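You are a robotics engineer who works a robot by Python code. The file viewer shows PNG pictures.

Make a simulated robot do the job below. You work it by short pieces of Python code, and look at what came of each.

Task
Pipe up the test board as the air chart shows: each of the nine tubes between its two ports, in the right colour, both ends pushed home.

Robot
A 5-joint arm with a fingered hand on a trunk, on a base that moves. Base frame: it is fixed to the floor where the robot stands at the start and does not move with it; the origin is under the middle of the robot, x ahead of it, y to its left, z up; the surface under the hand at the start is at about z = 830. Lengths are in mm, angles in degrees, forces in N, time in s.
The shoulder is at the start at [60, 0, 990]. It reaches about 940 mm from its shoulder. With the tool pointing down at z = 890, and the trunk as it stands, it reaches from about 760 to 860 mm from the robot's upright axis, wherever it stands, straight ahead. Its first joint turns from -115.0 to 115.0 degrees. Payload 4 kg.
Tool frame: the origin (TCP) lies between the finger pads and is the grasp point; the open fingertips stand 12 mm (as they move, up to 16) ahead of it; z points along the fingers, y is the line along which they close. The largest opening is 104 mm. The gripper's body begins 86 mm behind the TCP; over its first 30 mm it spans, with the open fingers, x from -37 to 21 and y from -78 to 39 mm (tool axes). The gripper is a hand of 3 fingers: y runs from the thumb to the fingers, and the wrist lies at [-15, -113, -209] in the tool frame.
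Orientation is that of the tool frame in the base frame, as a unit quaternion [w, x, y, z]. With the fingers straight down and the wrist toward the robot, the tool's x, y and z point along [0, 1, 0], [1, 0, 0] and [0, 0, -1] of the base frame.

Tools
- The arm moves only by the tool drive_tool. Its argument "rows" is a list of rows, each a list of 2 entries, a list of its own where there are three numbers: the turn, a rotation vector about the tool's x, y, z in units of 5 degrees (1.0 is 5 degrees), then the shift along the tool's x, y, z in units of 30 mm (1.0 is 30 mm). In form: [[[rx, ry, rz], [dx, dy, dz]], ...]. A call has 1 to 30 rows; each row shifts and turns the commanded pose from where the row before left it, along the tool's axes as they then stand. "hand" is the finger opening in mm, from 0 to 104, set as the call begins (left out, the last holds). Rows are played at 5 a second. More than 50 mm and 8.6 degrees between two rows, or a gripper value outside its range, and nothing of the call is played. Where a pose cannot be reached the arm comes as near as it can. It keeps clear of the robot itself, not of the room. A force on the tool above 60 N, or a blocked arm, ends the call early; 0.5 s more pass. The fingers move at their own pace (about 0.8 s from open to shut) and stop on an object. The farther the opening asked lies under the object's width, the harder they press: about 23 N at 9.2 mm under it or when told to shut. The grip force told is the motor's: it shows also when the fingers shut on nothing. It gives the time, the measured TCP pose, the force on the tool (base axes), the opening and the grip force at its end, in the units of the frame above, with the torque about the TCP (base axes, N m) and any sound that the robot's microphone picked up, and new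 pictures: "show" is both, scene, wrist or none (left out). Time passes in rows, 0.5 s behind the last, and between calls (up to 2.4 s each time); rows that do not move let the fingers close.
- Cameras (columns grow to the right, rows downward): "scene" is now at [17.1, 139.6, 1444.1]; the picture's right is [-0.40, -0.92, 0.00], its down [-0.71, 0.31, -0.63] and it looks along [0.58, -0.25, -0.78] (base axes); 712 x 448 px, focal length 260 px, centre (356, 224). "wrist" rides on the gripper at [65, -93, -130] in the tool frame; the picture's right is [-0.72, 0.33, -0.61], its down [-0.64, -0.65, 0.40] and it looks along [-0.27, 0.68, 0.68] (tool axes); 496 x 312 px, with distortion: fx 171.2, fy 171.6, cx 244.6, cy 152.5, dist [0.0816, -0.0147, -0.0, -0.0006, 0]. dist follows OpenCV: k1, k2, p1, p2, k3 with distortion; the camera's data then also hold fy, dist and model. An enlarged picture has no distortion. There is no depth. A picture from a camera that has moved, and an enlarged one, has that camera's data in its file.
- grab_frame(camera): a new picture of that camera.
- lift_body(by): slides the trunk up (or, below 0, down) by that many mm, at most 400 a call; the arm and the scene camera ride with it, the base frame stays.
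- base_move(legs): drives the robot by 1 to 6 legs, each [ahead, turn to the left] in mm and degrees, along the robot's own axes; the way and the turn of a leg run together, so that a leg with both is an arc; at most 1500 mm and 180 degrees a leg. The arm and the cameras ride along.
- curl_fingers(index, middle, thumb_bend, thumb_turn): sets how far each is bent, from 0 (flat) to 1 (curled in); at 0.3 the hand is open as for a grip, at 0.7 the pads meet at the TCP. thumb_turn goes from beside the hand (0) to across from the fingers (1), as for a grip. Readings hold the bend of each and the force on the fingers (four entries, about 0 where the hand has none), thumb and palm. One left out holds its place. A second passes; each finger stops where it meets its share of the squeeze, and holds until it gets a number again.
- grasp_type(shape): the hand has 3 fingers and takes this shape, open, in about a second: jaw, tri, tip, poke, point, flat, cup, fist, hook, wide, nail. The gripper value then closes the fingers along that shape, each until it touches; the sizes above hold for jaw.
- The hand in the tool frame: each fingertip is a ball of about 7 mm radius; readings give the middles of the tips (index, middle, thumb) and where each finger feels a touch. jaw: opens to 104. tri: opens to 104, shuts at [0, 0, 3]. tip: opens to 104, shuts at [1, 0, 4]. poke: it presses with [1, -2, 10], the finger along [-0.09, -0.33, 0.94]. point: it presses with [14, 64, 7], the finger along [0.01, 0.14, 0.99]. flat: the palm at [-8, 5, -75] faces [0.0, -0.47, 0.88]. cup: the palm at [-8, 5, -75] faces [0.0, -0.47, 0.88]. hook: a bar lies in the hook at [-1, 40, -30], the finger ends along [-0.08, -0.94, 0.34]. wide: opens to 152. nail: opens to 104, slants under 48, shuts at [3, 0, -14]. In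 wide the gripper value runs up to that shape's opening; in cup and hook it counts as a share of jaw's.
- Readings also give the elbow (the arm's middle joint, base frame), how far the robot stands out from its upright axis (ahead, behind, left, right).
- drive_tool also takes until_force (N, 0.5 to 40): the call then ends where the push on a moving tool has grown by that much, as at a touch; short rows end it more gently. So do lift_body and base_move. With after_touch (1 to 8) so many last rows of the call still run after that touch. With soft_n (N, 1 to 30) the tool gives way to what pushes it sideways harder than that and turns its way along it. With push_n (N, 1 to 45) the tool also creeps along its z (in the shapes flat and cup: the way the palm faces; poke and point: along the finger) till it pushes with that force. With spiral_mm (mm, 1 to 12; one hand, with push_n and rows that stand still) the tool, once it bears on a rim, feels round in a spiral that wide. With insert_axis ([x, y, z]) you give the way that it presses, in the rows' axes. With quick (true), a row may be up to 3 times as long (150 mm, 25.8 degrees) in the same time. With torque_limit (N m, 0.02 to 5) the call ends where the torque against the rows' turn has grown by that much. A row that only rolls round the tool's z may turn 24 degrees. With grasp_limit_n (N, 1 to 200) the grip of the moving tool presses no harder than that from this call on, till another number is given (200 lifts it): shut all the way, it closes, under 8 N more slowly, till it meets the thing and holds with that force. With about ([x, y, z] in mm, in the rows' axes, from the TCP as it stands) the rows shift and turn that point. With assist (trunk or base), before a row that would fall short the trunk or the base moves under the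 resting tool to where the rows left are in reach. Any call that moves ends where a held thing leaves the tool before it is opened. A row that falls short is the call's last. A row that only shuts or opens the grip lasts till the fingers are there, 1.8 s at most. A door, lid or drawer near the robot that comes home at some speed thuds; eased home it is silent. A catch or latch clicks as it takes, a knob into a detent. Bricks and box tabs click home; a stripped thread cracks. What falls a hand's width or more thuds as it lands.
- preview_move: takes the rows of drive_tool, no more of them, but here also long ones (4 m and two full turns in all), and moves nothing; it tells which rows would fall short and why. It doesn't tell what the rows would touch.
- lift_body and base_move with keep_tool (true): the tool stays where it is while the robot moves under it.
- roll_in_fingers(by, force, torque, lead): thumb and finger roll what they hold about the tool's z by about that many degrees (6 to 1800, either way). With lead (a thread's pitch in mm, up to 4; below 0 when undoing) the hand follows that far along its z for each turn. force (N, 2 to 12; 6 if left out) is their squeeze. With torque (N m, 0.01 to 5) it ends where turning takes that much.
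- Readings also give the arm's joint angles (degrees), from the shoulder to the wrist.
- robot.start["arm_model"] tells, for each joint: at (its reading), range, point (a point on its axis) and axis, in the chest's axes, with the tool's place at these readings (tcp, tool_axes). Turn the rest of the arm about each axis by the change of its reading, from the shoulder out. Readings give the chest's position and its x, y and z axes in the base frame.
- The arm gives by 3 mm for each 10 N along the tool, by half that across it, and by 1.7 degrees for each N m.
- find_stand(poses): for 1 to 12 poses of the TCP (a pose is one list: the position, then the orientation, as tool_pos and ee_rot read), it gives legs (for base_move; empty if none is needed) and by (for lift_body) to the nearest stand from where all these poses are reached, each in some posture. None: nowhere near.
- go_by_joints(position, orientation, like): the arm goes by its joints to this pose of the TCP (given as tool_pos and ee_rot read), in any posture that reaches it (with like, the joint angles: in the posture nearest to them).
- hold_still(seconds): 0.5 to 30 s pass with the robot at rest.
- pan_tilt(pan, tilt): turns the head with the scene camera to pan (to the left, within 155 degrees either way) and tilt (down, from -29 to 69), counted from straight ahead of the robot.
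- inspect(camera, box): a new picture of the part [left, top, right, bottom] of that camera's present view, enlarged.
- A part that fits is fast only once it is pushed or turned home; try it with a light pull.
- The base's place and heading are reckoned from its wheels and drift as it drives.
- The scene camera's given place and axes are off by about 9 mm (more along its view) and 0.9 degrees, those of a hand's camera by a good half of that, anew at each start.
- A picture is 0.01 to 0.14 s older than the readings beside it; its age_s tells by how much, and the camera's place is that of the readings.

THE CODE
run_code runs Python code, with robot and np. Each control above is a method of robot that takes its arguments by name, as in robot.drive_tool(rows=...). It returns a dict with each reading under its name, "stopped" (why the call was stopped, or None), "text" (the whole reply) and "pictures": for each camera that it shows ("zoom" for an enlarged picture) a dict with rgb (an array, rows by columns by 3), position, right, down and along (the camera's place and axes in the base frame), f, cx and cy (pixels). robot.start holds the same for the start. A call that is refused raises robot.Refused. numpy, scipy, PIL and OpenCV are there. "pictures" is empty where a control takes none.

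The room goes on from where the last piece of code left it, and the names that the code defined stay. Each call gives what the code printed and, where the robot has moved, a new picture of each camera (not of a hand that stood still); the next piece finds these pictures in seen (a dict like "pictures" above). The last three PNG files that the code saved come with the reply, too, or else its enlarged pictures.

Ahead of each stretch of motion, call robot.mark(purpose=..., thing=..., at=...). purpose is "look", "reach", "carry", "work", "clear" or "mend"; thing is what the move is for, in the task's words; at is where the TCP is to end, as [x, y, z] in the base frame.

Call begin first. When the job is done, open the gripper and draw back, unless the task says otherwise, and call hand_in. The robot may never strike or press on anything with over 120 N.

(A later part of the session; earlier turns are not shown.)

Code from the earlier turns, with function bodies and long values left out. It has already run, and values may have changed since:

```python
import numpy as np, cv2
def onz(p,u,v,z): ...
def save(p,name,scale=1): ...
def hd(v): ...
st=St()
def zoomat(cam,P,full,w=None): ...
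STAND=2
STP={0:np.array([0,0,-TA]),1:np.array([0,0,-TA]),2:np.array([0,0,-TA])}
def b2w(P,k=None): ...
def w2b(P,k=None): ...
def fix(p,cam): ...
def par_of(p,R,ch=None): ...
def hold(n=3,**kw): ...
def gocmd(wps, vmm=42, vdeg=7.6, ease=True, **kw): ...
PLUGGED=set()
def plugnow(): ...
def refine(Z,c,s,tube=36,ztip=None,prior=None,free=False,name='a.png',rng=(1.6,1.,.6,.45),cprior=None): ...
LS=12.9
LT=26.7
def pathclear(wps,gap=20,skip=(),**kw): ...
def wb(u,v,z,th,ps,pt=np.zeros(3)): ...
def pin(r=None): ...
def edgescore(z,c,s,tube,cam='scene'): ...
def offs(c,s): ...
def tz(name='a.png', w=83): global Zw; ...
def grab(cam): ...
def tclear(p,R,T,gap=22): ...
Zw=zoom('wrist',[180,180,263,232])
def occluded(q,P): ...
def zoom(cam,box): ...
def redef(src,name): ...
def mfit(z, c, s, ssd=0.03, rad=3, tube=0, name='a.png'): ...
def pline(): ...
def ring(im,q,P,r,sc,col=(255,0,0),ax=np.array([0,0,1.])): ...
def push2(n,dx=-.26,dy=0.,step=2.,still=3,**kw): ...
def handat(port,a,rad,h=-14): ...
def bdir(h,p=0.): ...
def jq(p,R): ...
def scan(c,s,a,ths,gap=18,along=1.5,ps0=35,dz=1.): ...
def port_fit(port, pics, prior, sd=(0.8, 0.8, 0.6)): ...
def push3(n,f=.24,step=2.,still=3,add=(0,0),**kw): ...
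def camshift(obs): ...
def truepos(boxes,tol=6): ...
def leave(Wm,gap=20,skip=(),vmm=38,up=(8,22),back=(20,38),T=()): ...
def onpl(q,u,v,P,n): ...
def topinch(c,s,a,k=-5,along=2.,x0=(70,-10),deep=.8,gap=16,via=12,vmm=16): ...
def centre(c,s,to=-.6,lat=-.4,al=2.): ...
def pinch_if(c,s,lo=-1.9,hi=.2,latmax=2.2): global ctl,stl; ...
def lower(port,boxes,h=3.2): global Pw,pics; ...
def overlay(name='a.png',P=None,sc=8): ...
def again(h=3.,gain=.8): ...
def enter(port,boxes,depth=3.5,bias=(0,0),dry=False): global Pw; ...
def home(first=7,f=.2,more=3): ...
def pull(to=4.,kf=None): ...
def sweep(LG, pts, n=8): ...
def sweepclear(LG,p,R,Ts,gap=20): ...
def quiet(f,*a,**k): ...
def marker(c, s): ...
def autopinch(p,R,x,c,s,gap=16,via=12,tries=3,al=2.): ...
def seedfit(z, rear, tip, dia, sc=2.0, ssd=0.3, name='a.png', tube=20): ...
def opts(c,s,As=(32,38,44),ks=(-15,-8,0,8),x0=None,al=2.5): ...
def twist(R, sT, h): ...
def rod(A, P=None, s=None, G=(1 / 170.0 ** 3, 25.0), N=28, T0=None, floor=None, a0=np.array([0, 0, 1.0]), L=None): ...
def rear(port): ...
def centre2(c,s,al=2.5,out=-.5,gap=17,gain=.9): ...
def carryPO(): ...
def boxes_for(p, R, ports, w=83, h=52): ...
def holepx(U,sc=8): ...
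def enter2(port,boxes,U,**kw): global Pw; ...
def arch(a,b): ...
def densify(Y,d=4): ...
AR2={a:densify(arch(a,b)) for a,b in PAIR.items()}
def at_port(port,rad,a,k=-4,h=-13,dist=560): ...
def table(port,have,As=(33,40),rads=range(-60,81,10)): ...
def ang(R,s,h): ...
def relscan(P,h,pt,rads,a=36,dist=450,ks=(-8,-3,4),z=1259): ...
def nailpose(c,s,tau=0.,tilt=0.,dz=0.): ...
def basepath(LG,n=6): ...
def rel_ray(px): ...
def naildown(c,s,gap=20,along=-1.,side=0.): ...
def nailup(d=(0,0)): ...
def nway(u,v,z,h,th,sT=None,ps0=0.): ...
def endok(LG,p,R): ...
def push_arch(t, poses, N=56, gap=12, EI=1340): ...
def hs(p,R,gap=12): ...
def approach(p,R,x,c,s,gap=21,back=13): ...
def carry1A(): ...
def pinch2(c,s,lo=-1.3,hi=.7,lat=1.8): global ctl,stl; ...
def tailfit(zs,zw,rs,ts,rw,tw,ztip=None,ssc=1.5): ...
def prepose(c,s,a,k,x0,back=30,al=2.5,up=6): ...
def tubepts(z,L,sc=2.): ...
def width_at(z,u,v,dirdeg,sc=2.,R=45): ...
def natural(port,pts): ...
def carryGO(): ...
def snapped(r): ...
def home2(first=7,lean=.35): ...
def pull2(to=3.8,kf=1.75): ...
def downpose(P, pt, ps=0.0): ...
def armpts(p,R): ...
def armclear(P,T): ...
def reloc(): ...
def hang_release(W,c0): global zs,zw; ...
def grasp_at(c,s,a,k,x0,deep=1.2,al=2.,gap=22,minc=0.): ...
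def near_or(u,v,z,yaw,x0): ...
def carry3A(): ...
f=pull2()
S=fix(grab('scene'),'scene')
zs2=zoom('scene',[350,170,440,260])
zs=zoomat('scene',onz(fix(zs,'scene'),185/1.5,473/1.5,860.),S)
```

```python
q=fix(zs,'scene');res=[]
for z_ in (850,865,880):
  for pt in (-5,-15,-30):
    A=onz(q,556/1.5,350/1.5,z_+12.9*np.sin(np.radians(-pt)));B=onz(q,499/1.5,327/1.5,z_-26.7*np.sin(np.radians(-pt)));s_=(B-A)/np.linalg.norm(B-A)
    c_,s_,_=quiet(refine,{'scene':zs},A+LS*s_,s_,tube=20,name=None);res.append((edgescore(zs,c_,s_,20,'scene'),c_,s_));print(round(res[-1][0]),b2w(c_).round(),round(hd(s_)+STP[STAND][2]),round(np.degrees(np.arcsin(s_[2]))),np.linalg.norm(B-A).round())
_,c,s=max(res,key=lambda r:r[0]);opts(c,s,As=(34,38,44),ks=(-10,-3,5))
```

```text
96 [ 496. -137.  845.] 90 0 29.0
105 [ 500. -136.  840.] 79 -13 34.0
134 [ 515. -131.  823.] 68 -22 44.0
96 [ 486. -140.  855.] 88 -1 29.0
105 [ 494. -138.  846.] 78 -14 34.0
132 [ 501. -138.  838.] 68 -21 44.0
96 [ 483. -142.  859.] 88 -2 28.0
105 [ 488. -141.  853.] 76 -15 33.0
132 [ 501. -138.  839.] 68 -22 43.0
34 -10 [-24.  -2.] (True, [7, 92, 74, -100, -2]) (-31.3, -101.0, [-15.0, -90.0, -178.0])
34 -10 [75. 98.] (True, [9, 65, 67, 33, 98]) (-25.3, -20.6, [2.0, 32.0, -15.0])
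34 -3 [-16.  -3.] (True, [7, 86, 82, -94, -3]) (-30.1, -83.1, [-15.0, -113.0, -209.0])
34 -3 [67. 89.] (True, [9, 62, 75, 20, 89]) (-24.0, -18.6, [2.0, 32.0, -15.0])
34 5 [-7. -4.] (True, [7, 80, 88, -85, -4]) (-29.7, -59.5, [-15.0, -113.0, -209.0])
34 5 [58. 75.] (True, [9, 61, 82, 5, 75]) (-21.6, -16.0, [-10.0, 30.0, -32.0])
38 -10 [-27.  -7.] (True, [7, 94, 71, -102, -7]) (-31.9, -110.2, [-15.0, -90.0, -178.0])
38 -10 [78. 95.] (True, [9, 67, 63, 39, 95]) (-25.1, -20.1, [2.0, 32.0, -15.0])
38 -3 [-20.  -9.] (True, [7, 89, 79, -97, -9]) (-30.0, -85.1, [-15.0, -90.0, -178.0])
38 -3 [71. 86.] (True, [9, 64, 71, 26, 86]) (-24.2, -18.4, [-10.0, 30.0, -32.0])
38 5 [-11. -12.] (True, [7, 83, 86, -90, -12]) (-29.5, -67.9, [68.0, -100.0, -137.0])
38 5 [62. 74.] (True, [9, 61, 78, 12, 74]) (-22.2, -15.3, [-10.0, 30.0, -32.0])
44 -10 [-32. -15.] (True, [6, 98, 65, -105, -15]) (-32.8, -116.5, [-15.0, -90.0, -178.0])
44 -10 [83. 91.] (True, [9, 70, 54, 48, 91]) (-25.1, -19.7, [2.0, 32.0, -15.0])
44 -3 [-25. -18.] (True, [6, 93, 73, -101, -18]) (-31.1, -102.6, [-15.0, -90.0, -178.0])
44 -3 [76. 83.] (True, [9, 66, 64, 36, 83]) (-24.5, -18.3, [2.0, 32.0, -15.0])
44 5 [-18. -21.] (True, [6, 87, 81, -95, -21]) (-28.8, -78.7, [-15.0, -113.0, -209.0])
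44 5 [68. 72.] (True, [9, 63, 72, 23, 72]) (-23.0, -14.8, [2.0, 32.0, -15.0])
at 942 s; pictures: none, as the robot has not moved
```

```python
c=w2b(np.array([490,-142,850.]));s=bdir(70,-22)
opts(c,s,As=(32,38),ks=(0,6,12,18),x0=(55,62))
T3=densify(np.array([[527,-502,927],[522,-490,975],[500,-440,1005],[478,-370,975],[462,-310,935],[462,-260,900],[471,-224,886],[484,-165,860],[490,-142,850.]]))
Wm=[wb(430,-455,985,40,-38),wb(385,-350,985,45,0),wb(405,-235,945,50,45),wb(440,-185,905,52,55)]
th,ps=par_of(st.p,st.R);W0=[np.r_[st.p-st.R[:,2]*b+[0,0,u_],th,ps] for b,u_ in zip((20,38),(8,22))]
print([b2w(w[:3]).round() for w in W0])
st.cmd=None;P=pathclear(W0+Wm,22,skip=('3A',),vmm=38)
for t in (T3,AR2['1A'],AR2['2A'],AR2['4A'],AR2['4B']): print([tclear(a,b,t,22)[0] for a,b in P])
```

```text
32 0 [61. 82.] (True, [9, 54, 89, 8, 82]) (-2.1, 1.7, [2.0, 32.0, -15.0])
32 6 [52. 69.] (True, [9, 54, 94, -5, 69]) (3.7, 7.6, [2.0, 32.0, -15.0])
32 12 [42. 52.] (True, [9, 54, 98, -21, 52]) (8.5, 5.5, [0.0, -23.0, -18.0])
38 0 [67. 79.] (True, [9, 56, 83, 18, 79]) (-2.2, 1.5, [2.0, 32.0, -15.0])
38 6 [59. 69.] (True, [9, 55, 88, 7, 69]) (2.7, 5.9, [2.0, 32.0, -15.0])
38 12 [52. 56.] (True, [9, 54, 93, -5, 56]) (8.0, 9.5, [0.0, -21.0, -13.0])
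38 18 [43. 40.] (True, [9, 54, 97, -17, 40]) (7.0, 5.1, [0.0, -23.0, -18.0])
[array([ 511., -493.,  942.]), array([ 503., -485.,  970.])]
n 17 all ok True qmin [ 10.  15.   0. 109.   0. -36. -45.] qmax [ 36.  41.   0. 136.   0.  -8.  55.]
[6.5, 35.2, 53.9, 74.0, 76.9, 84.5, 96.0, 99.0, 88.7, 81.4, 76.6, 72.9, 68.6, 51.4, 41.4, 27.4, 25.6]
[-12, -1, -1, 28, 43, 51, 55, 59, 61, 60, 57, 54, 51, 48, 37, 25, 20]
[6, 3, 29, 61, 80, 76, 65, 54, 43, 34, 27, 23, 24, 19, 26, 34, 39]
[-9, -6, 27, 62, 92, 112, 129, 143, 156, 163, 168, 173, 180, 191, 204, 206, 207]
[31, 39, 67, 96, 128, 149, 167, 183, 195, 202, 209, 215, 223, 235, 242, 244, 246]
[26, 34, 42, 63, 98, 127, 153, 173, 189, 198, 203, 207, 212, 223, 231, 236, 238]
at 942 s; pictures: none, as the robot has not moved
```

```python
Wm=[wb(430,-455,985,40,-38),wb(385,-350,985,45,0),wb(405,-225,940,50,48)]
robot.mark(purpose='clear',thing='blue tube end in 3A',at=Wm[-1][:3].round().tolist())
r=leave(Wm,gap=22,skip=('3A',),T=[T3])
S=fix(grab('scene'),'scene');zs=zoomat('scene',c,S);save(zs,'c.png',1.5)
Wf=fix(grab('wrist'),'wrist');zw=zoomat('wrist',c,Wf);save(zw,'b.png',2)
```

```text
n 15 all ok True qmin [ 11.  15.   0. 121.   0. -36. -45.] qmax [ 36.  35.   0. 136.   0. -12.  48.]
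[6.8, 36.0, 55.3, 75.7, 77.4, 85.8, 97.9, 97.7, 86.7, 79.4, 74.2, 73.9, 57.4, 48.7, 46.0]
[-11, -2, 1, 30, 45, 51, 56, 59, 61, 61, 59, 58, 54, 50, 48]
t 943 None pos [ 495.3 -493.4  916.5] F [-4.7, -2.5, -0.5] None fing [0.5, 0.0, 0.0, 0.0, 0.0, 0.0] []
t 946 stop None pos [ 394.5 -213.6  943.2] err [ 1.31 -1.27  3.2 ] rot err 0.3 F [0.3, 0.1, -0.8] gap 22.4 grip 0.1
at 946 s; pictures: scene, wrist, c.png, b.png
```

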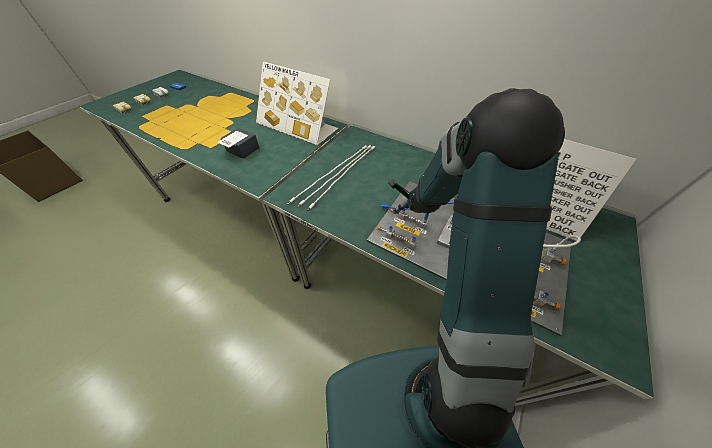

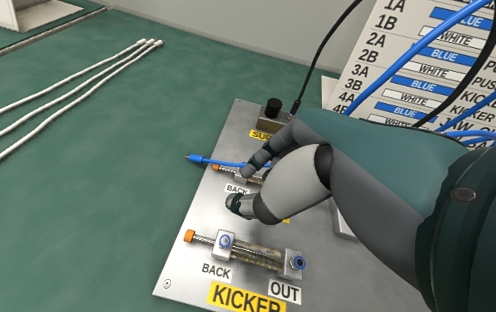

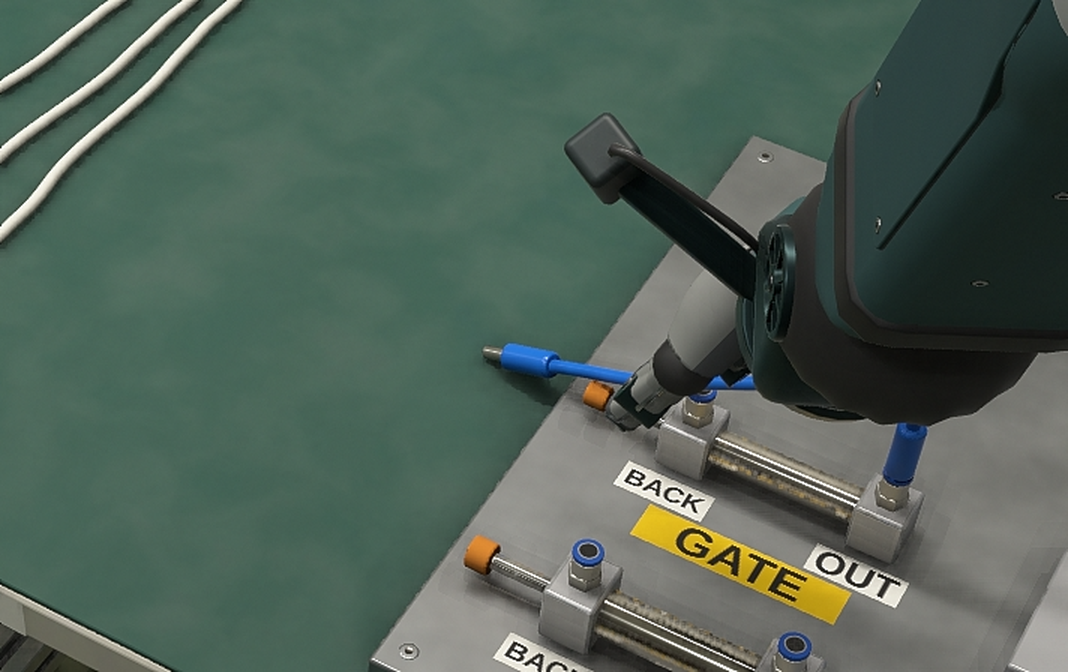

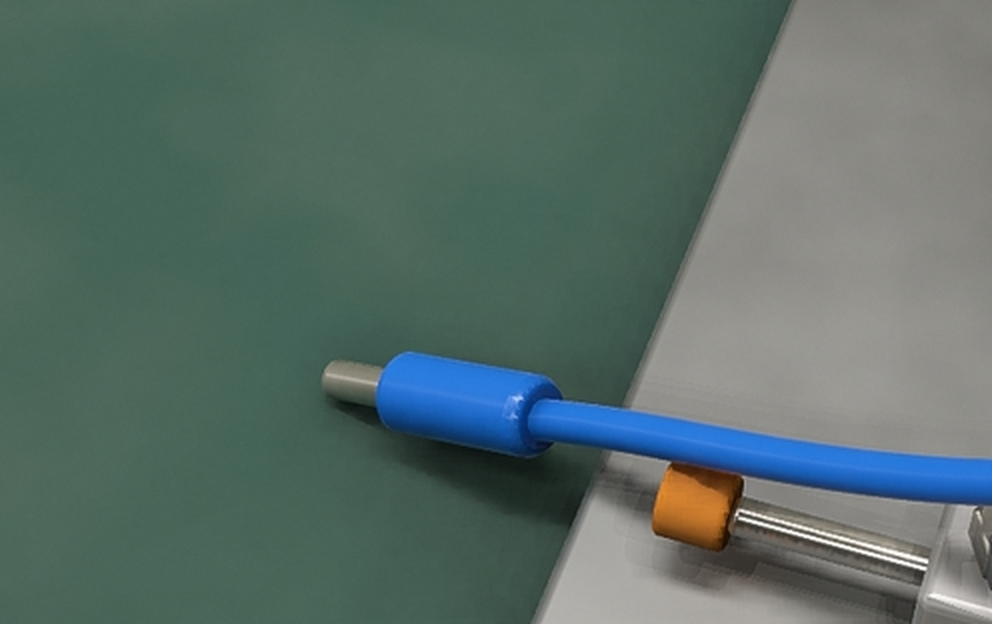

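```python
c,s=tailfit(zs,zw,(552,364),(484,352),(545,418),(324,378),ztip=832)
opts(c,s,As=(32,36,40),ks=(-3,3,8,12),x0=(55,62))
```

```text
fit cost 0.8
cost 52 n [64, 65] c [ 465.82 -135.52  852.27] hd 75 pitch -27 sd [0.18 0.15 0.28] [0.3 0.3] 
[ 474.23 -145.11  852.27] hd 77 pitch -27 rad 35 dist 652
32 -3 [69. 79.] (True, [9, 54, 85, 19, 79]) (-1.9, 3.6, [2.0, 32.0, -15.0])
32 3 [59. 66.] (True, [9, 53, 92, 4, 66]) (3.6, 9.3, [2.0, 32.0, -15.0])
32 8 [47. 50.] (True, [8, 52, 99, -14, 50]) (8.2, 8.7, [0.0, -21.0, -13.0])
36 -3 [73. 78.] (True, [9, 56, 81, 26, 78]) (-2.2, 3.2, [2.0, 32.0, -15.0])
36 3 [64. 66.] (True, [9, 54, 88, 13, 66]) (2.4, 7.7, [2.0, 32.0, -15.0])
36 8 [55. 54.] (True, [9, 52, 93, 0, 54]) (8.3, 10.8, [0.0, -21.0, -13.0])
36 12 [46. 41.] (True, [8, 52, 98, -14, 41]) (7.0, 7.8, [0.0, -21.0, -13.0])
40 -3 [77. 76.] (True, [9, 57, 76, 34, 76]) (-2.5, 2.7, [2.0, 32.0, -15.0])
40 3 [69. 66.] (True, [9, 55, 83, 21, 66]) (1.5, 6.3, [2.0, 32.0, -15.0])
40 8 [62. 56.] (True, [9, 53, 88, 11, 56]) (6.3, 11.3, [2.0, 32.0, -15.0])
40 12 [56. 47.] (True, [8, 53, 92, 1, 47]) (8.9, 10.1, [0.0, -21.0, -13.0])
at 946 s; pictures: d.png
```

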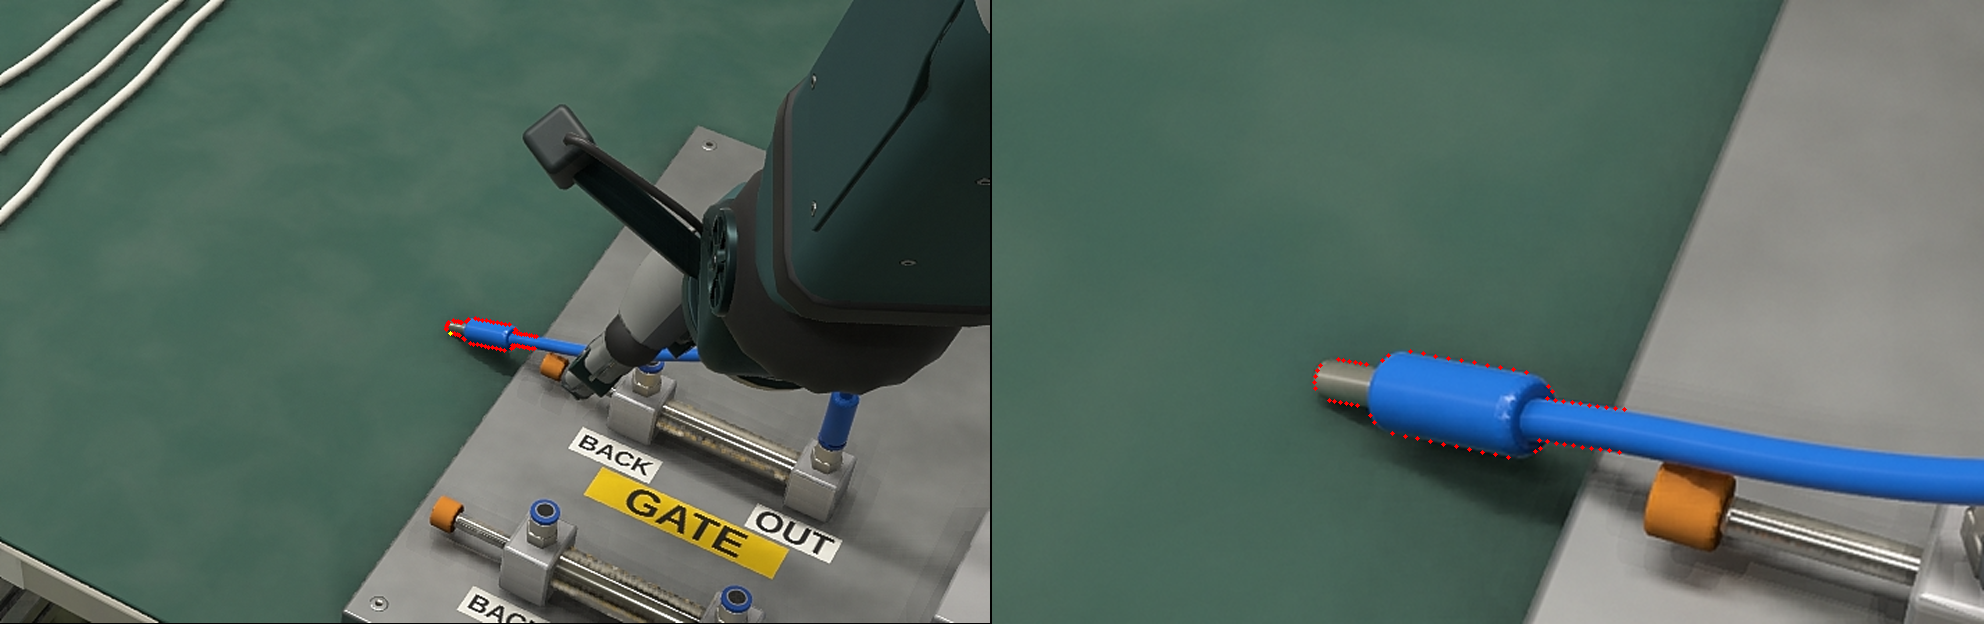

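```python
p,R,x,pp=prepose(c,s,37,8,(55,54),back=30,al=2.5,up=8)
W=[np.r_[pp,x]];P=pathclear(W,26,vmm=30);print([tclear(a,b,T3,26)[0] for a,b in P])
robot.mark(purpose='reach',thing='free end of the blue 3A tube',at=p.round().tolist())
r=gocmd(W,vmm=30,hand=24)
Wf=fix(grab('wrist'),'wrist');zw=zoomat('wrist',c,Wf);c,s=mfit(zw,c,s,ssd=.2,tube=15);print(b2w(c),(c+LT*s)[2])
```

```text
n 6 all ok True qmin [  8.  33.   0.  90.   0. -10.  49.] qmax [ 11.  50.   0. 118.   0.   7.  55.]
[45.2, 36.2, 35.5, 29.9, 30.4, 34.0]
[42, 33, 28, 24, 24, 24]
t 948 stop None pos [ 475.2 -133.7  894.8] err [ 0.19 -1.16  2.92] rot err 0.4 F [-0.6, 0.3, -0.3] gap 24.8 grip 0.1
cost 4 n [26] c [ 473.56 -133.14  839.89] hd 77 pitch -27 sd [0.81 0.25 3.02] [0.8 1.6] 
score 51
outward 46.4 along 21.9 toward index 13.4 skew 7 a,k [37.  6.]
[ 481.86 -142.4   839.89] 827.9356546168825
at 948 s; pictures: scene, wrist, a.png
```

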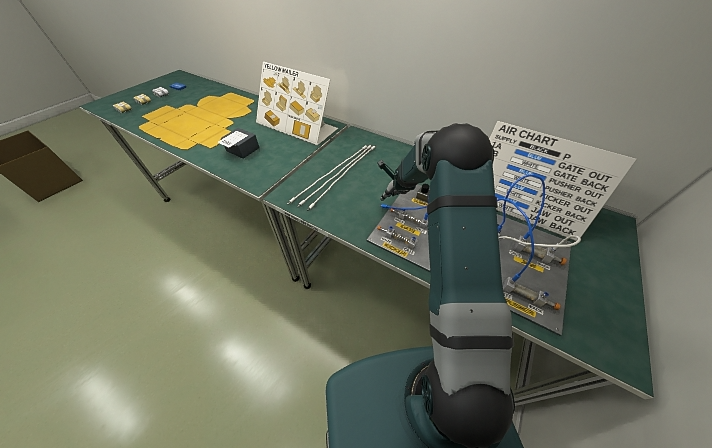

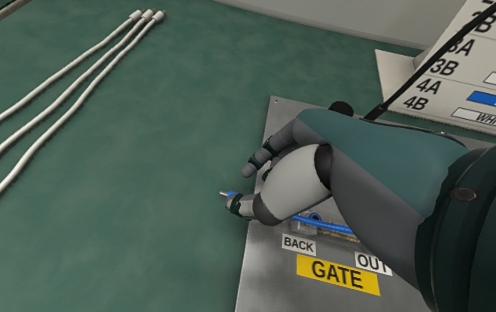

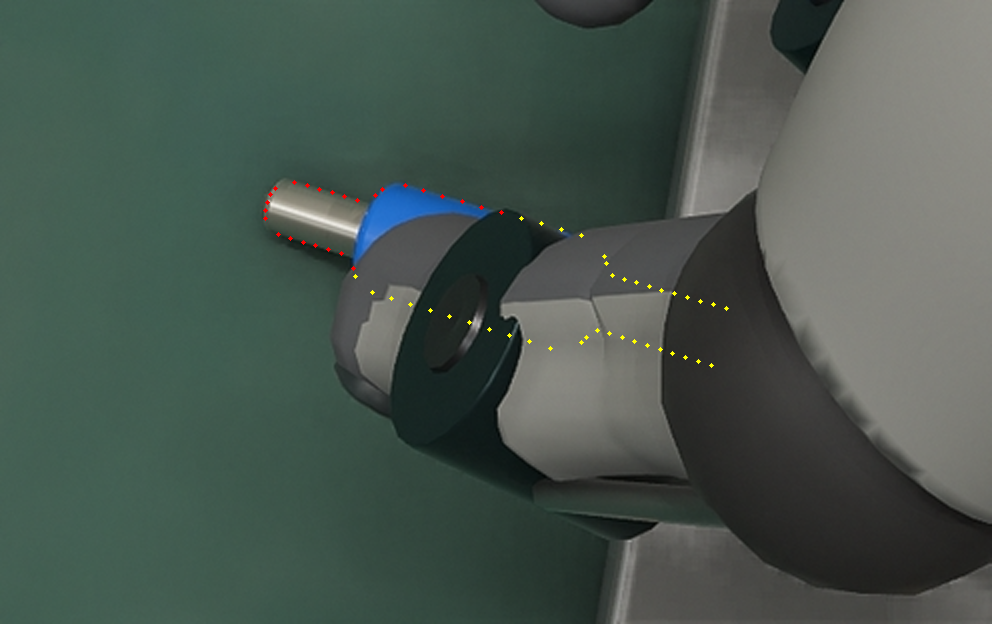

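```python
S=fix(grab('scene'),'scene');zs2=zoomat('scene',c,S)
c0=w2b(np.array([477,-144,847.5]));s0=bdir(77,-27)
for zt in (832,None):
    c,s,_=refine({'scene':zs2,'wrist':zw},c0,s0,tube=12,ztip=zt,name='d.png');print(b2w(c),(c+LT*s)[2]);offs(c,s)
c,s,_=refine({'wrist':zw},c0,s0,tube=0,ztip=832,name='a.png',ssd=.03);print(b2w(c),(c+LT*s)[2]);offs(c,s)
```

```text
cost 45 n [62, 10] c [ 468.73 -135.    848.84] hd 77 pitch -30 sd [0.36 0.27 0.39] [0.9 0.7] 
[ 477.11 -144.46  848.84] 835.646592868933
outward 40.1 along 17.5 toward index 6.9 skew 8 a,k [34.  7.]
cost 29 n [64, 11] c [ 467.96 -135.62  850.14] hd 76 pitch -28 sd [0.27 0.2  0.27] [0.8 0.6] 
[ 476.37 -145.12  850.14] 837.4590085520107
outward 39.9 along 15.2 toward index 6.0 skew 8 a,k [35.  7.]
cost 2 n [10] c [ 468.69 -132.25  847.12] hd 75 pitch -28 sd [0.28 0.28 0.7 ] [0.8 1.4] 
[ 476.95 -141.72  847.12] 834.6335628499558
outward 41.1 along 19.3 toward index 6.8 skew 8 a,k [36.  8.]
at 948 s; pictures: d.png, a.png
```

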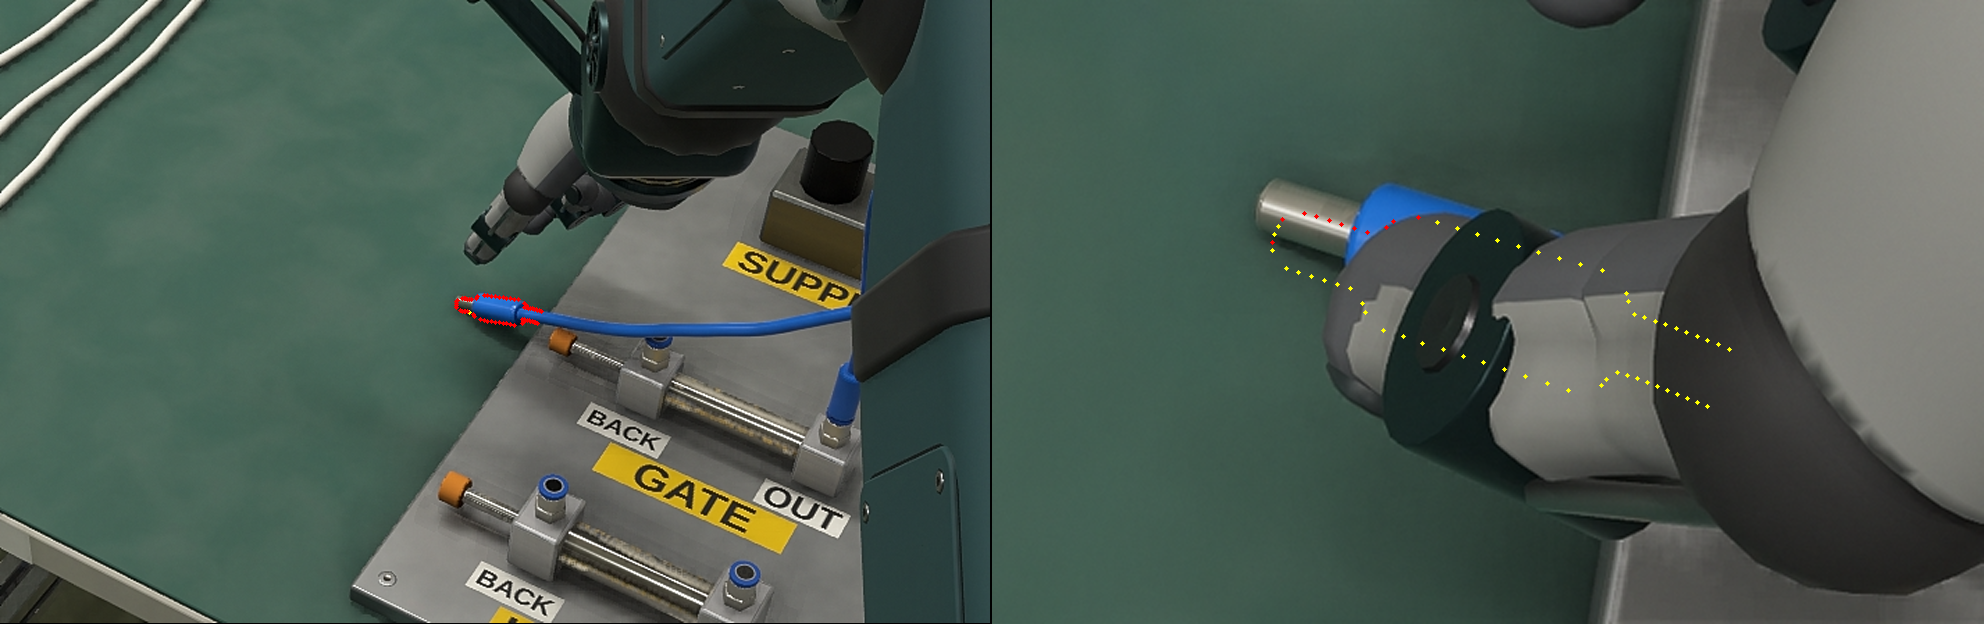

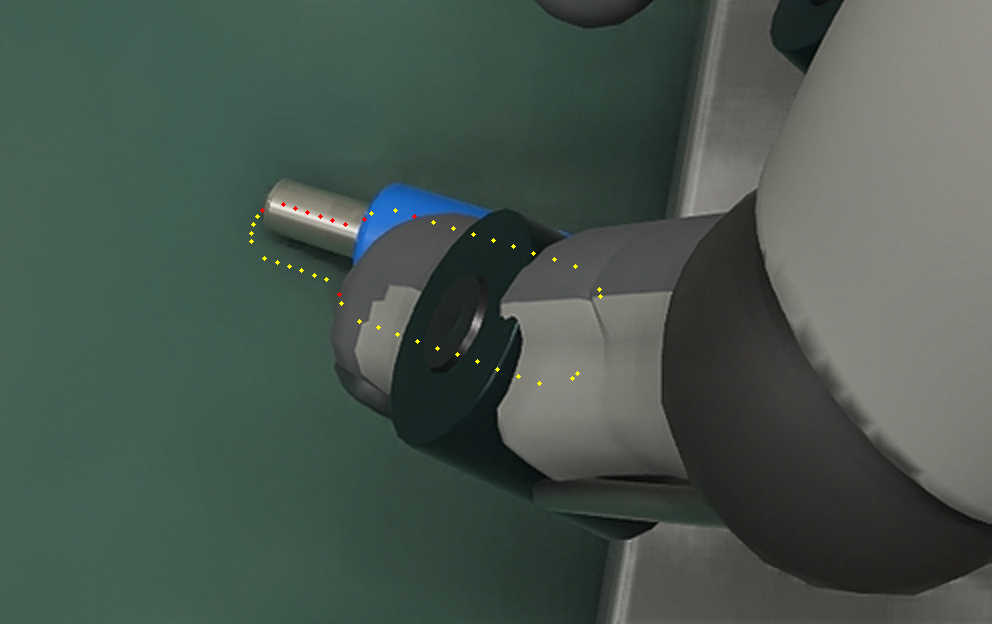

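```python
q=fix(zw,'wrist');c1=np.array([473.56,-133.14,839.89]);d=c1-q['position'];c1=c1+d*(847-c1[2])/d[2]
c,s,_=refine({'wrist':zw},c1,bdir(77,-27),tube=0,ztip=832,name='a.png',ssd=.03,rng=(.8,.45));print(b2w(c),(c+LT*s)[2]);offs(c,s)
opts(c,s,As=(35,38),ks=(5,8,11),x0=(55,54))
```

```text
cost 4 n [25] c [ 471.63 -133.15  846.97] hd 76 pitch -28 sd [0.17 0.19 0.6 ] [0.5 1. ] 
[ 479.92 -142.49  846.97] 834.5689117846727
outward 40.7 along 19.1 toward index 9.8 skew 8 a,k [36.  8.]
35 5 [60. 61.] (True, [9, 54, 89, 7, 61]) (3.0, 5.6, [2.0, 32.0, -15.0])
35 8 [54. 52.] (True, [9, 54, 92, -2, 52]) (5.0, 8.0, [0.0, -21.0, -13.0])
35 11 [46. 41.] (True, [8, 53, 97, -14, 41]) (6.9, 4.9, [0.0, -21.0, -13.0])
38 5 [65. 62.] (True, [9, 55, 85, 15, 62]) (2.1, 3.9, [2.0, 32.0, -15.0])
38 8 [60. 55.] (True, [9, 54, 88, 7, 55]) (3.6, 8.5, [2.0, 32.0, -15.0])
38 11 [54. 46.] (True, [8, 54, 92, -1, 46]) (5.5, 7.3, [0.0, -21.0, -13.0])
at 948 s; pictures: a.png
```

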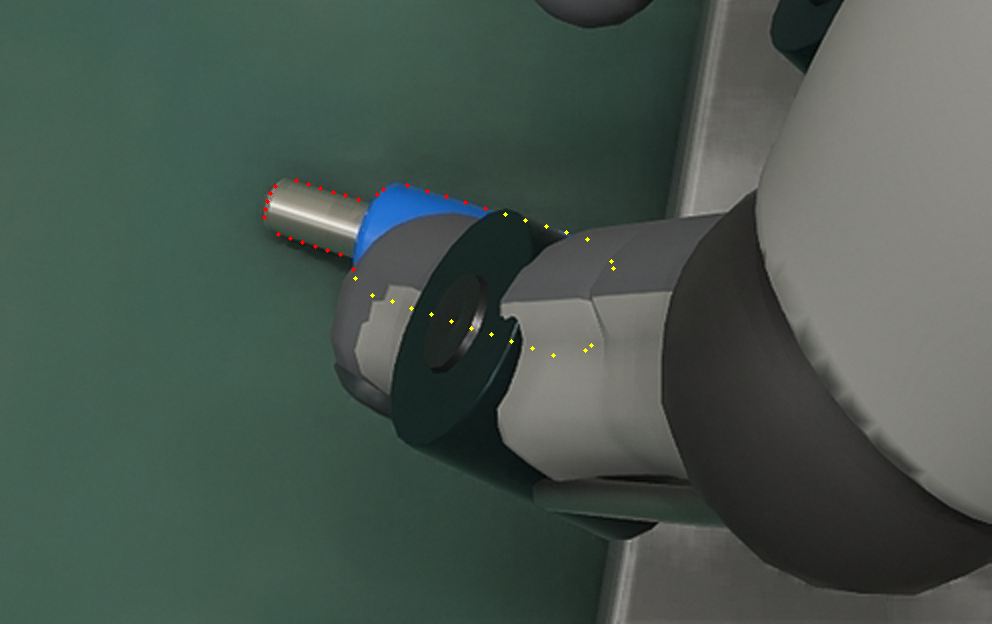

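```python
c,s=grasp_at(c,s,36,8,(55,53),deep=.8,gap=21,minc=1.5);print(b2w(c),(c+LT*s)[2])
```

```text
[56.16 53.3 ] (2.9, 8.9, [2.0, 33.0, -15.0]) (True, [9, 54, 91, 1, 53])
t 950 stop None pos [ 473.  -139.   849.5] err [ 1.29 -2.02  1.16] rot err 0.6 F [0.0, 0.0, 0.1] gap 21.2 grip 0.0
t 950 None gap 21.2 grip 0.1 [0.0, 0.1, 0.1, 0.1, 0.0, 0.1] [[-0.1, 17.1, 4.4], [-9.1, -3.5, -46.8], [0.6, -17.5, 3.1]] None [-0.27, -0.12, 0.1]
cost 5 n [39] c [ 471.55 -132.39  845.88] hd 76 pitch -27 sd [0.36 0.15 1.04] [0.4 0.8] 
score 80
outward -0.3 along 4.1 toward index -1.0 skew 9 a,k [37.  8.]
mark 0.9
[ 479.81 -141.73  845.88] 833.9477422112544
at 950 s; pictures: scene, wrist, b.png, a.png
```

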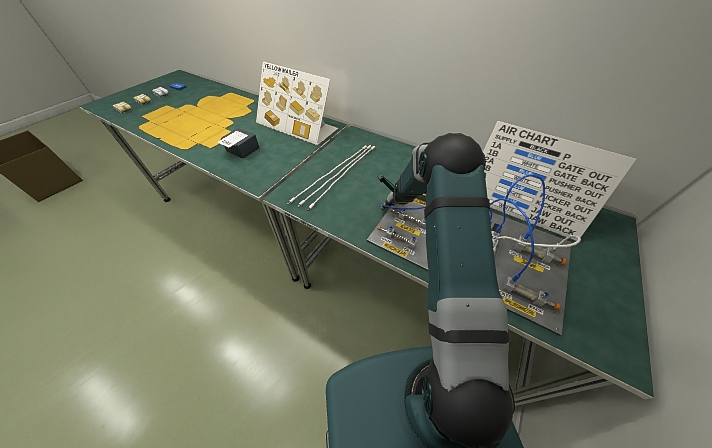

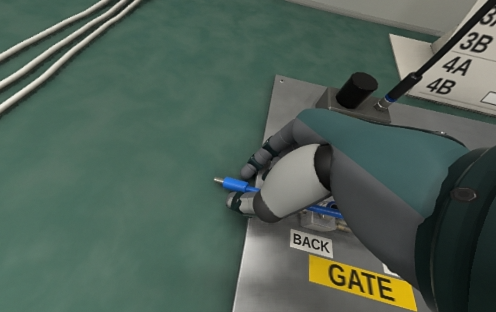

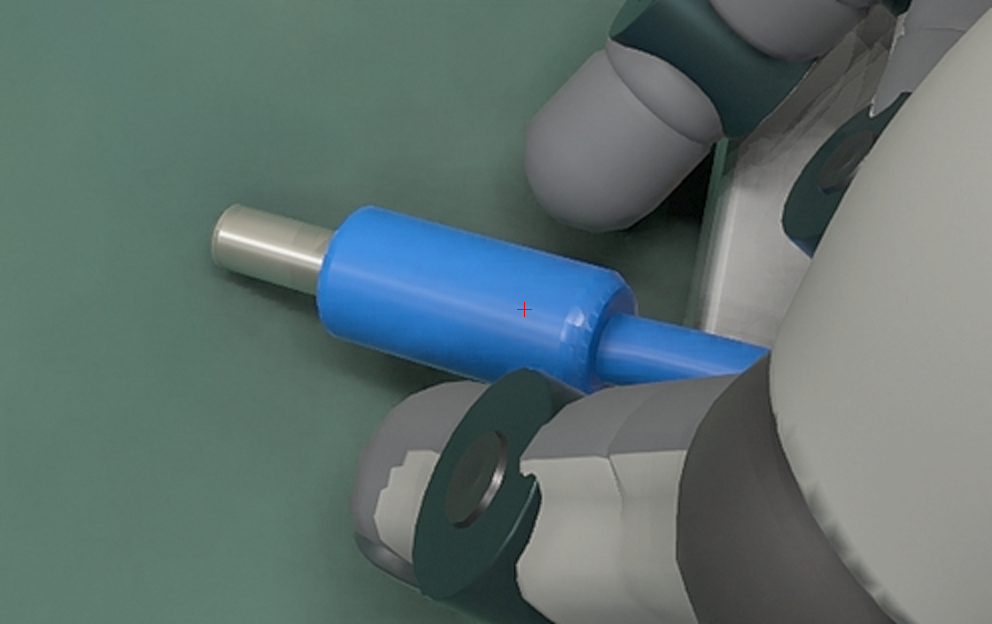

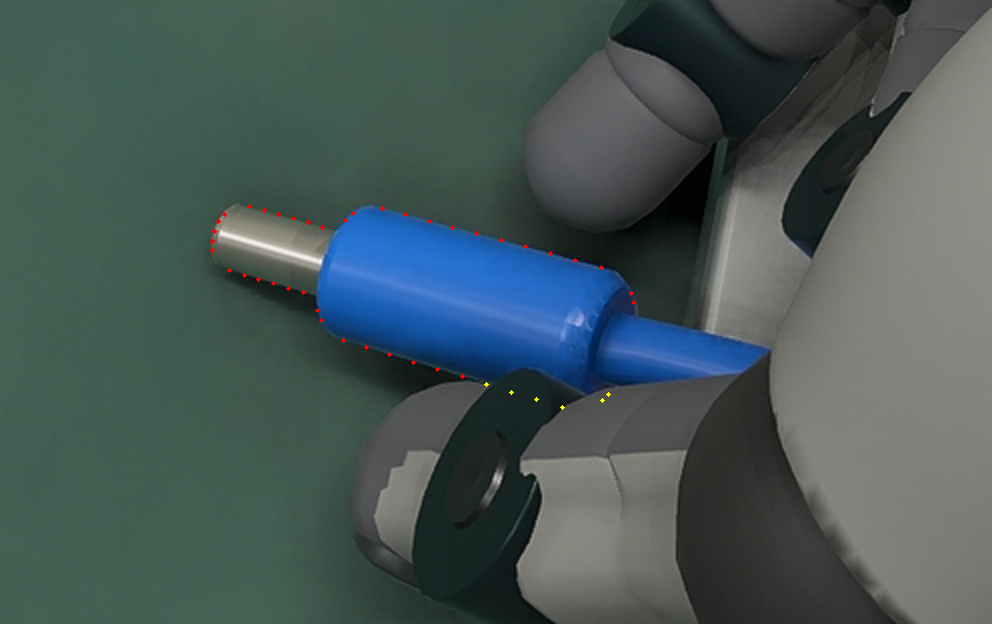

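```python
c,s=centre2(c,s,al=2.8,out=-.8,gap=17)
ok=pinch2(c,s,lo=-1.6,hi=.2,lat=1.8);print(ok)
```

```text
move [-0.71  0.9  -0.57]
cost 4 n [38] c [ 472.52 -133.36  845.16] hd 77 pitch -26 sd [0.35 0.13 0.96] [0.4 0.8] 
score 82
outward -0.6 along 2.8 toward index 0.5 skew 8 a,k [37.  7.]
mark -0.7
t 952 None gap 5.7 grip 11.7 [10.8, 0.1, 0.1, 0.1, 10.8, 0.1] [[2.2, 9.0, 3.8], [-9.0, -2.6, -54.1], [-0.2, -11.0, 3.1]] [[0.1, 5.3, 5.0], None, [-0.8, -5.6, 4.0]] [0.03, -0.06, 0.09]
t 952.5 F 10.8 10.8 tips [2.2 9.  3.8] [ -0.2 -11.    3.1] dist 20.2 axis pt [-1.96  0.24  5.7 ] bias [-3.21  0.79  2.39]
cost 11 n [35] c [ 471.06 -132.68  844.6 ] hd 84 pitch -25 sd [0.26 0.15 0.72] [0.5 1. ] 
outward 0.5 along 2.9 toward index -0.3 skew 6 a,k [37. -0.]
True
at 953 s; pictures: scene, wrist, a.png, b.png
```

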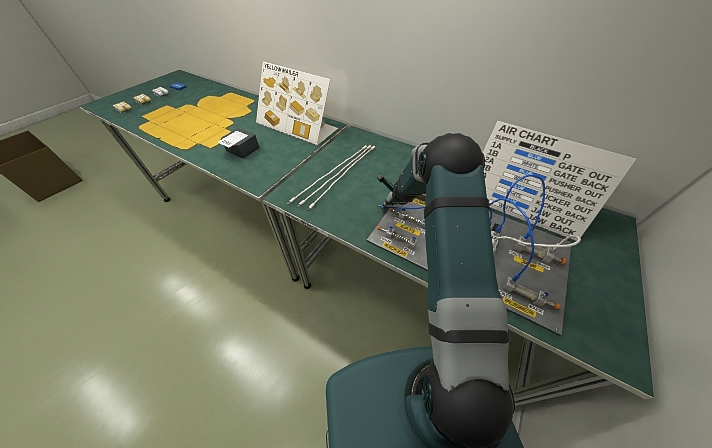

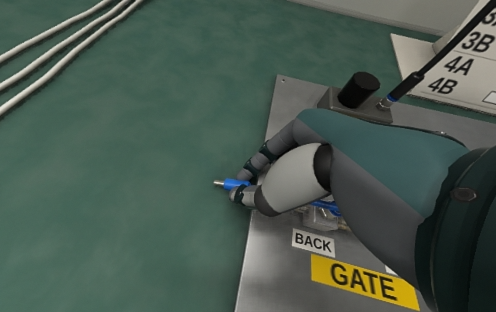

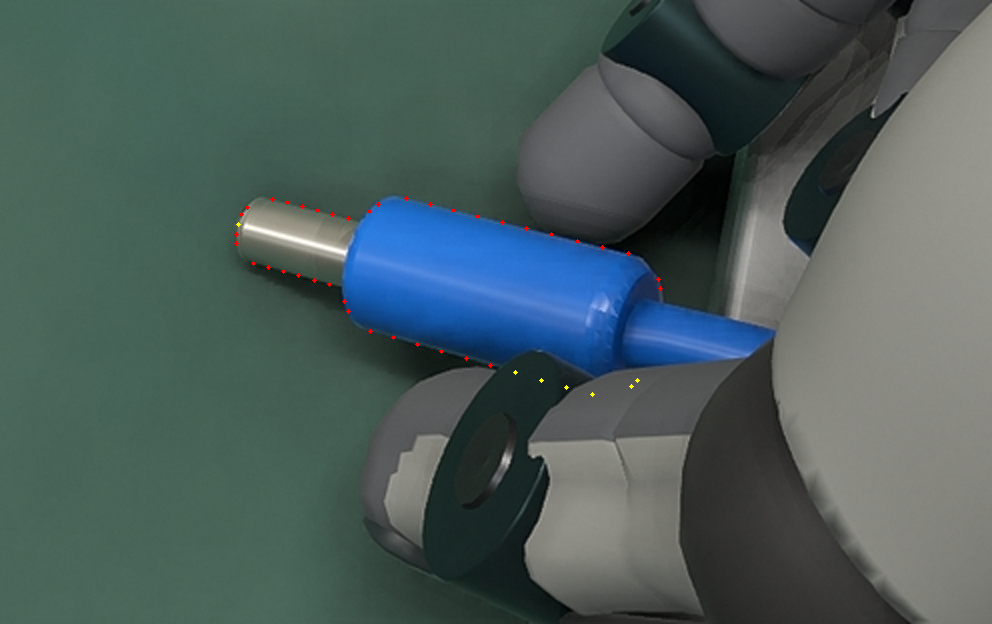

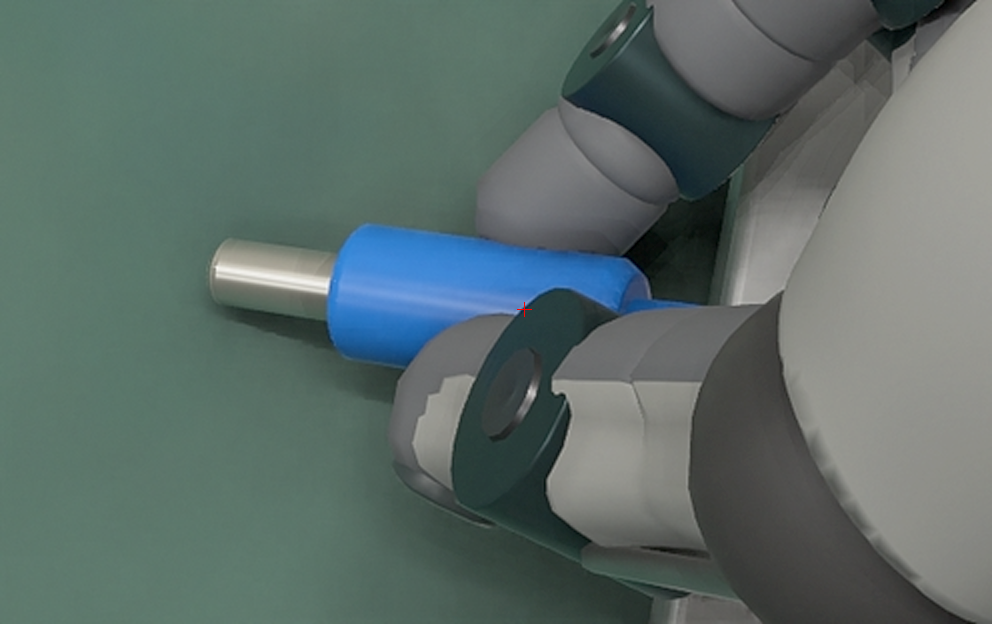

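```python
hold(1);pin();hold(1);pin();tz('b.png');c,s=mfit(Zw,*plugnow(),ssd=.1);print(marker(c,s),(c+LT*s)[2])
```

```text
t 953 None gap 5.5 grip 12.1 [11.5, 0.0, 0.1, 0.0, 11.1, 0.0] [[2.2, 9.0, 3.8], [-8.8, -3.4, -56.2], [-0.2, -11.0, 3.1]] [[0.6, 4.8, 5.3], None, [-1.8, -5.5, 4.5]] [0.15, -0.14, -0.37]
t 952.8 F 11.5 11.1 tips [2.2 9.  3.8] [ -0.2 -11.    3.1] dist 20.2 axis pt [-2.27 -0.22  6.42] bias [-3.35  0.25  3.05]
t 953 None gap 5.5 grip 12.6 [11.5, 0.0, 0.0, 0.0, 11.1, 0.0] [[2.2, 9.0, 3.8], [-8.9, -3.0, -58.6], [-0.2, -11.0, 3.1]] [[0.8, 4.9, 4.8], None, [-1.0, -4.7, 4.1]] [0.16, -0.01, -0.15]
t 953.1 F 11.5 11.1 tips [2.2 9.  3.8] [ -0.2 -11.    3.1] dist 20.2 axis pt [-1.31  0.26  5.5 ] bias [-2.42  0.32  2.09]
cost 6 n [35] c [ 471.02 -132.73  845.18] hd 84 pitch -26 sd [0.53 0.15 1.48] [0.8 1.4] 
score 71
outward -0.0 along 2.6 toward index -0.5 skew 5 a,k [36. -0.]
0.4553021151371687 833.4598817890037
at 953 s; pictures: scene, wrist, b.png, a.png
```

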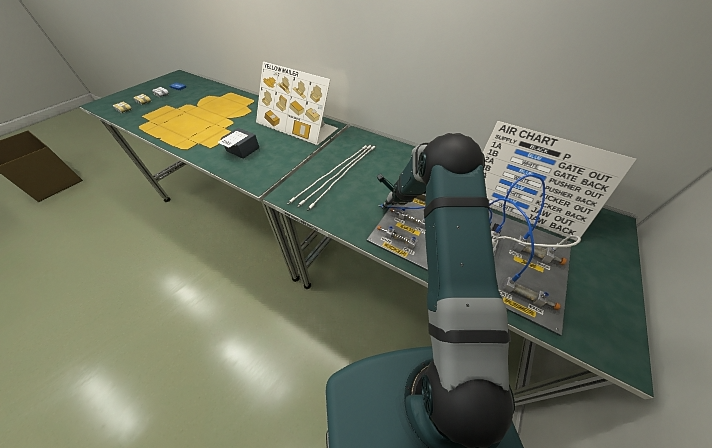

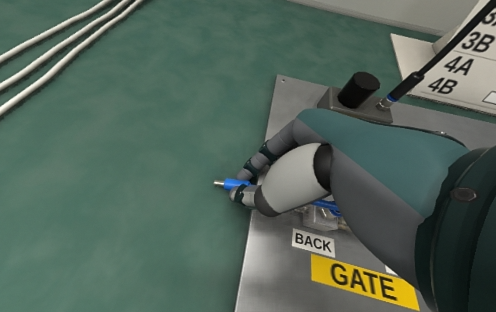

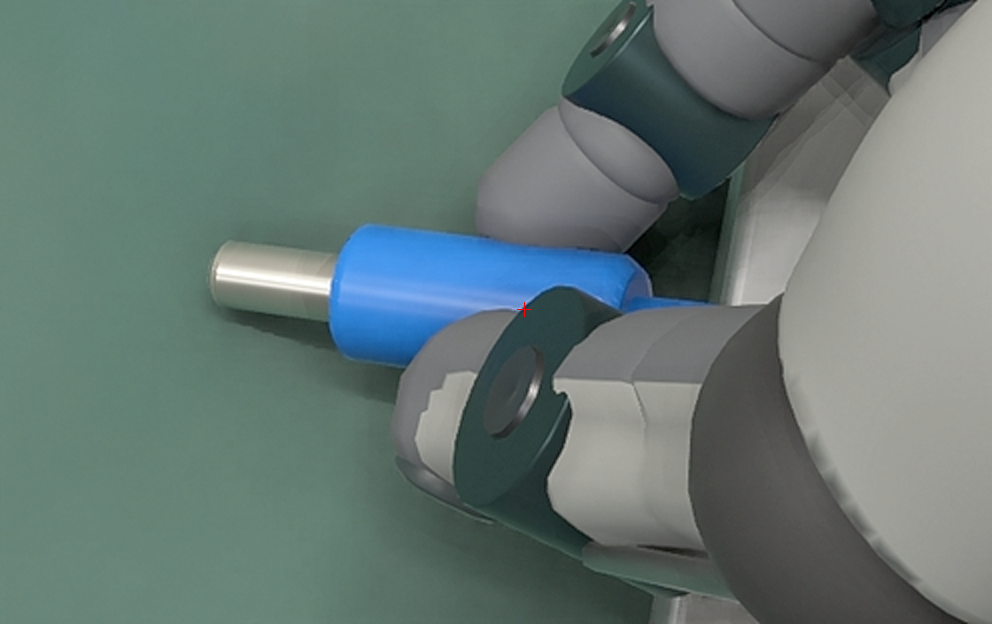

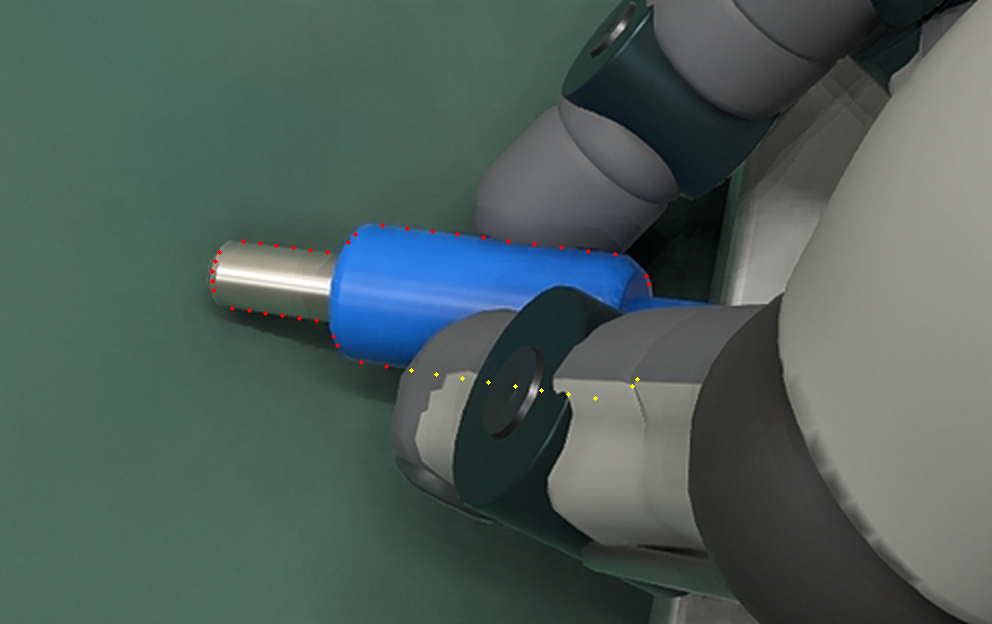

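```python
hold(3,hand=0,grasp_limit_n=22);pin();tz('b.png');c,s=mfit(Zw,*plugnow(),ssd=.1);print(marker(c,s),(c+LT*s)[2])
```

```text
t 954 None gap 4.6 grip 22.2 [21.1, 0.0, 0.0, 0.0, 20.7, 0.0] [[1.5, 9.5, 3.8], [-8.8, -2.3, -58.4], [-1.3, -9.9, 3.4]] [[-0.2, 5.3, 4.9], None, [-1.1, -6.3, 2.9]] [0.13, 0.12, -0.08]
t 953.8 F 21.1 20.7 tips [1.5 9.5 3.8] [-1.3 -9.9  3.4] dist 19.6 axis pt [-1.5  -0.26  4.17] bias [-1.7   0.49  0.54]
cost 6 n [33] c [ 471.03 -133.36  843.47] hd 88 pitch -25 sd [0.6  0.17 1.72] [0.7 1.3] 
score 63
outward 1.3 along 3.0 toward index -0.4 skew 3 a,k [36. -3.]
0.9249436908586162 832.2484645085781
at 954 s; pictures: scene, wrist, b.png, a.png
```

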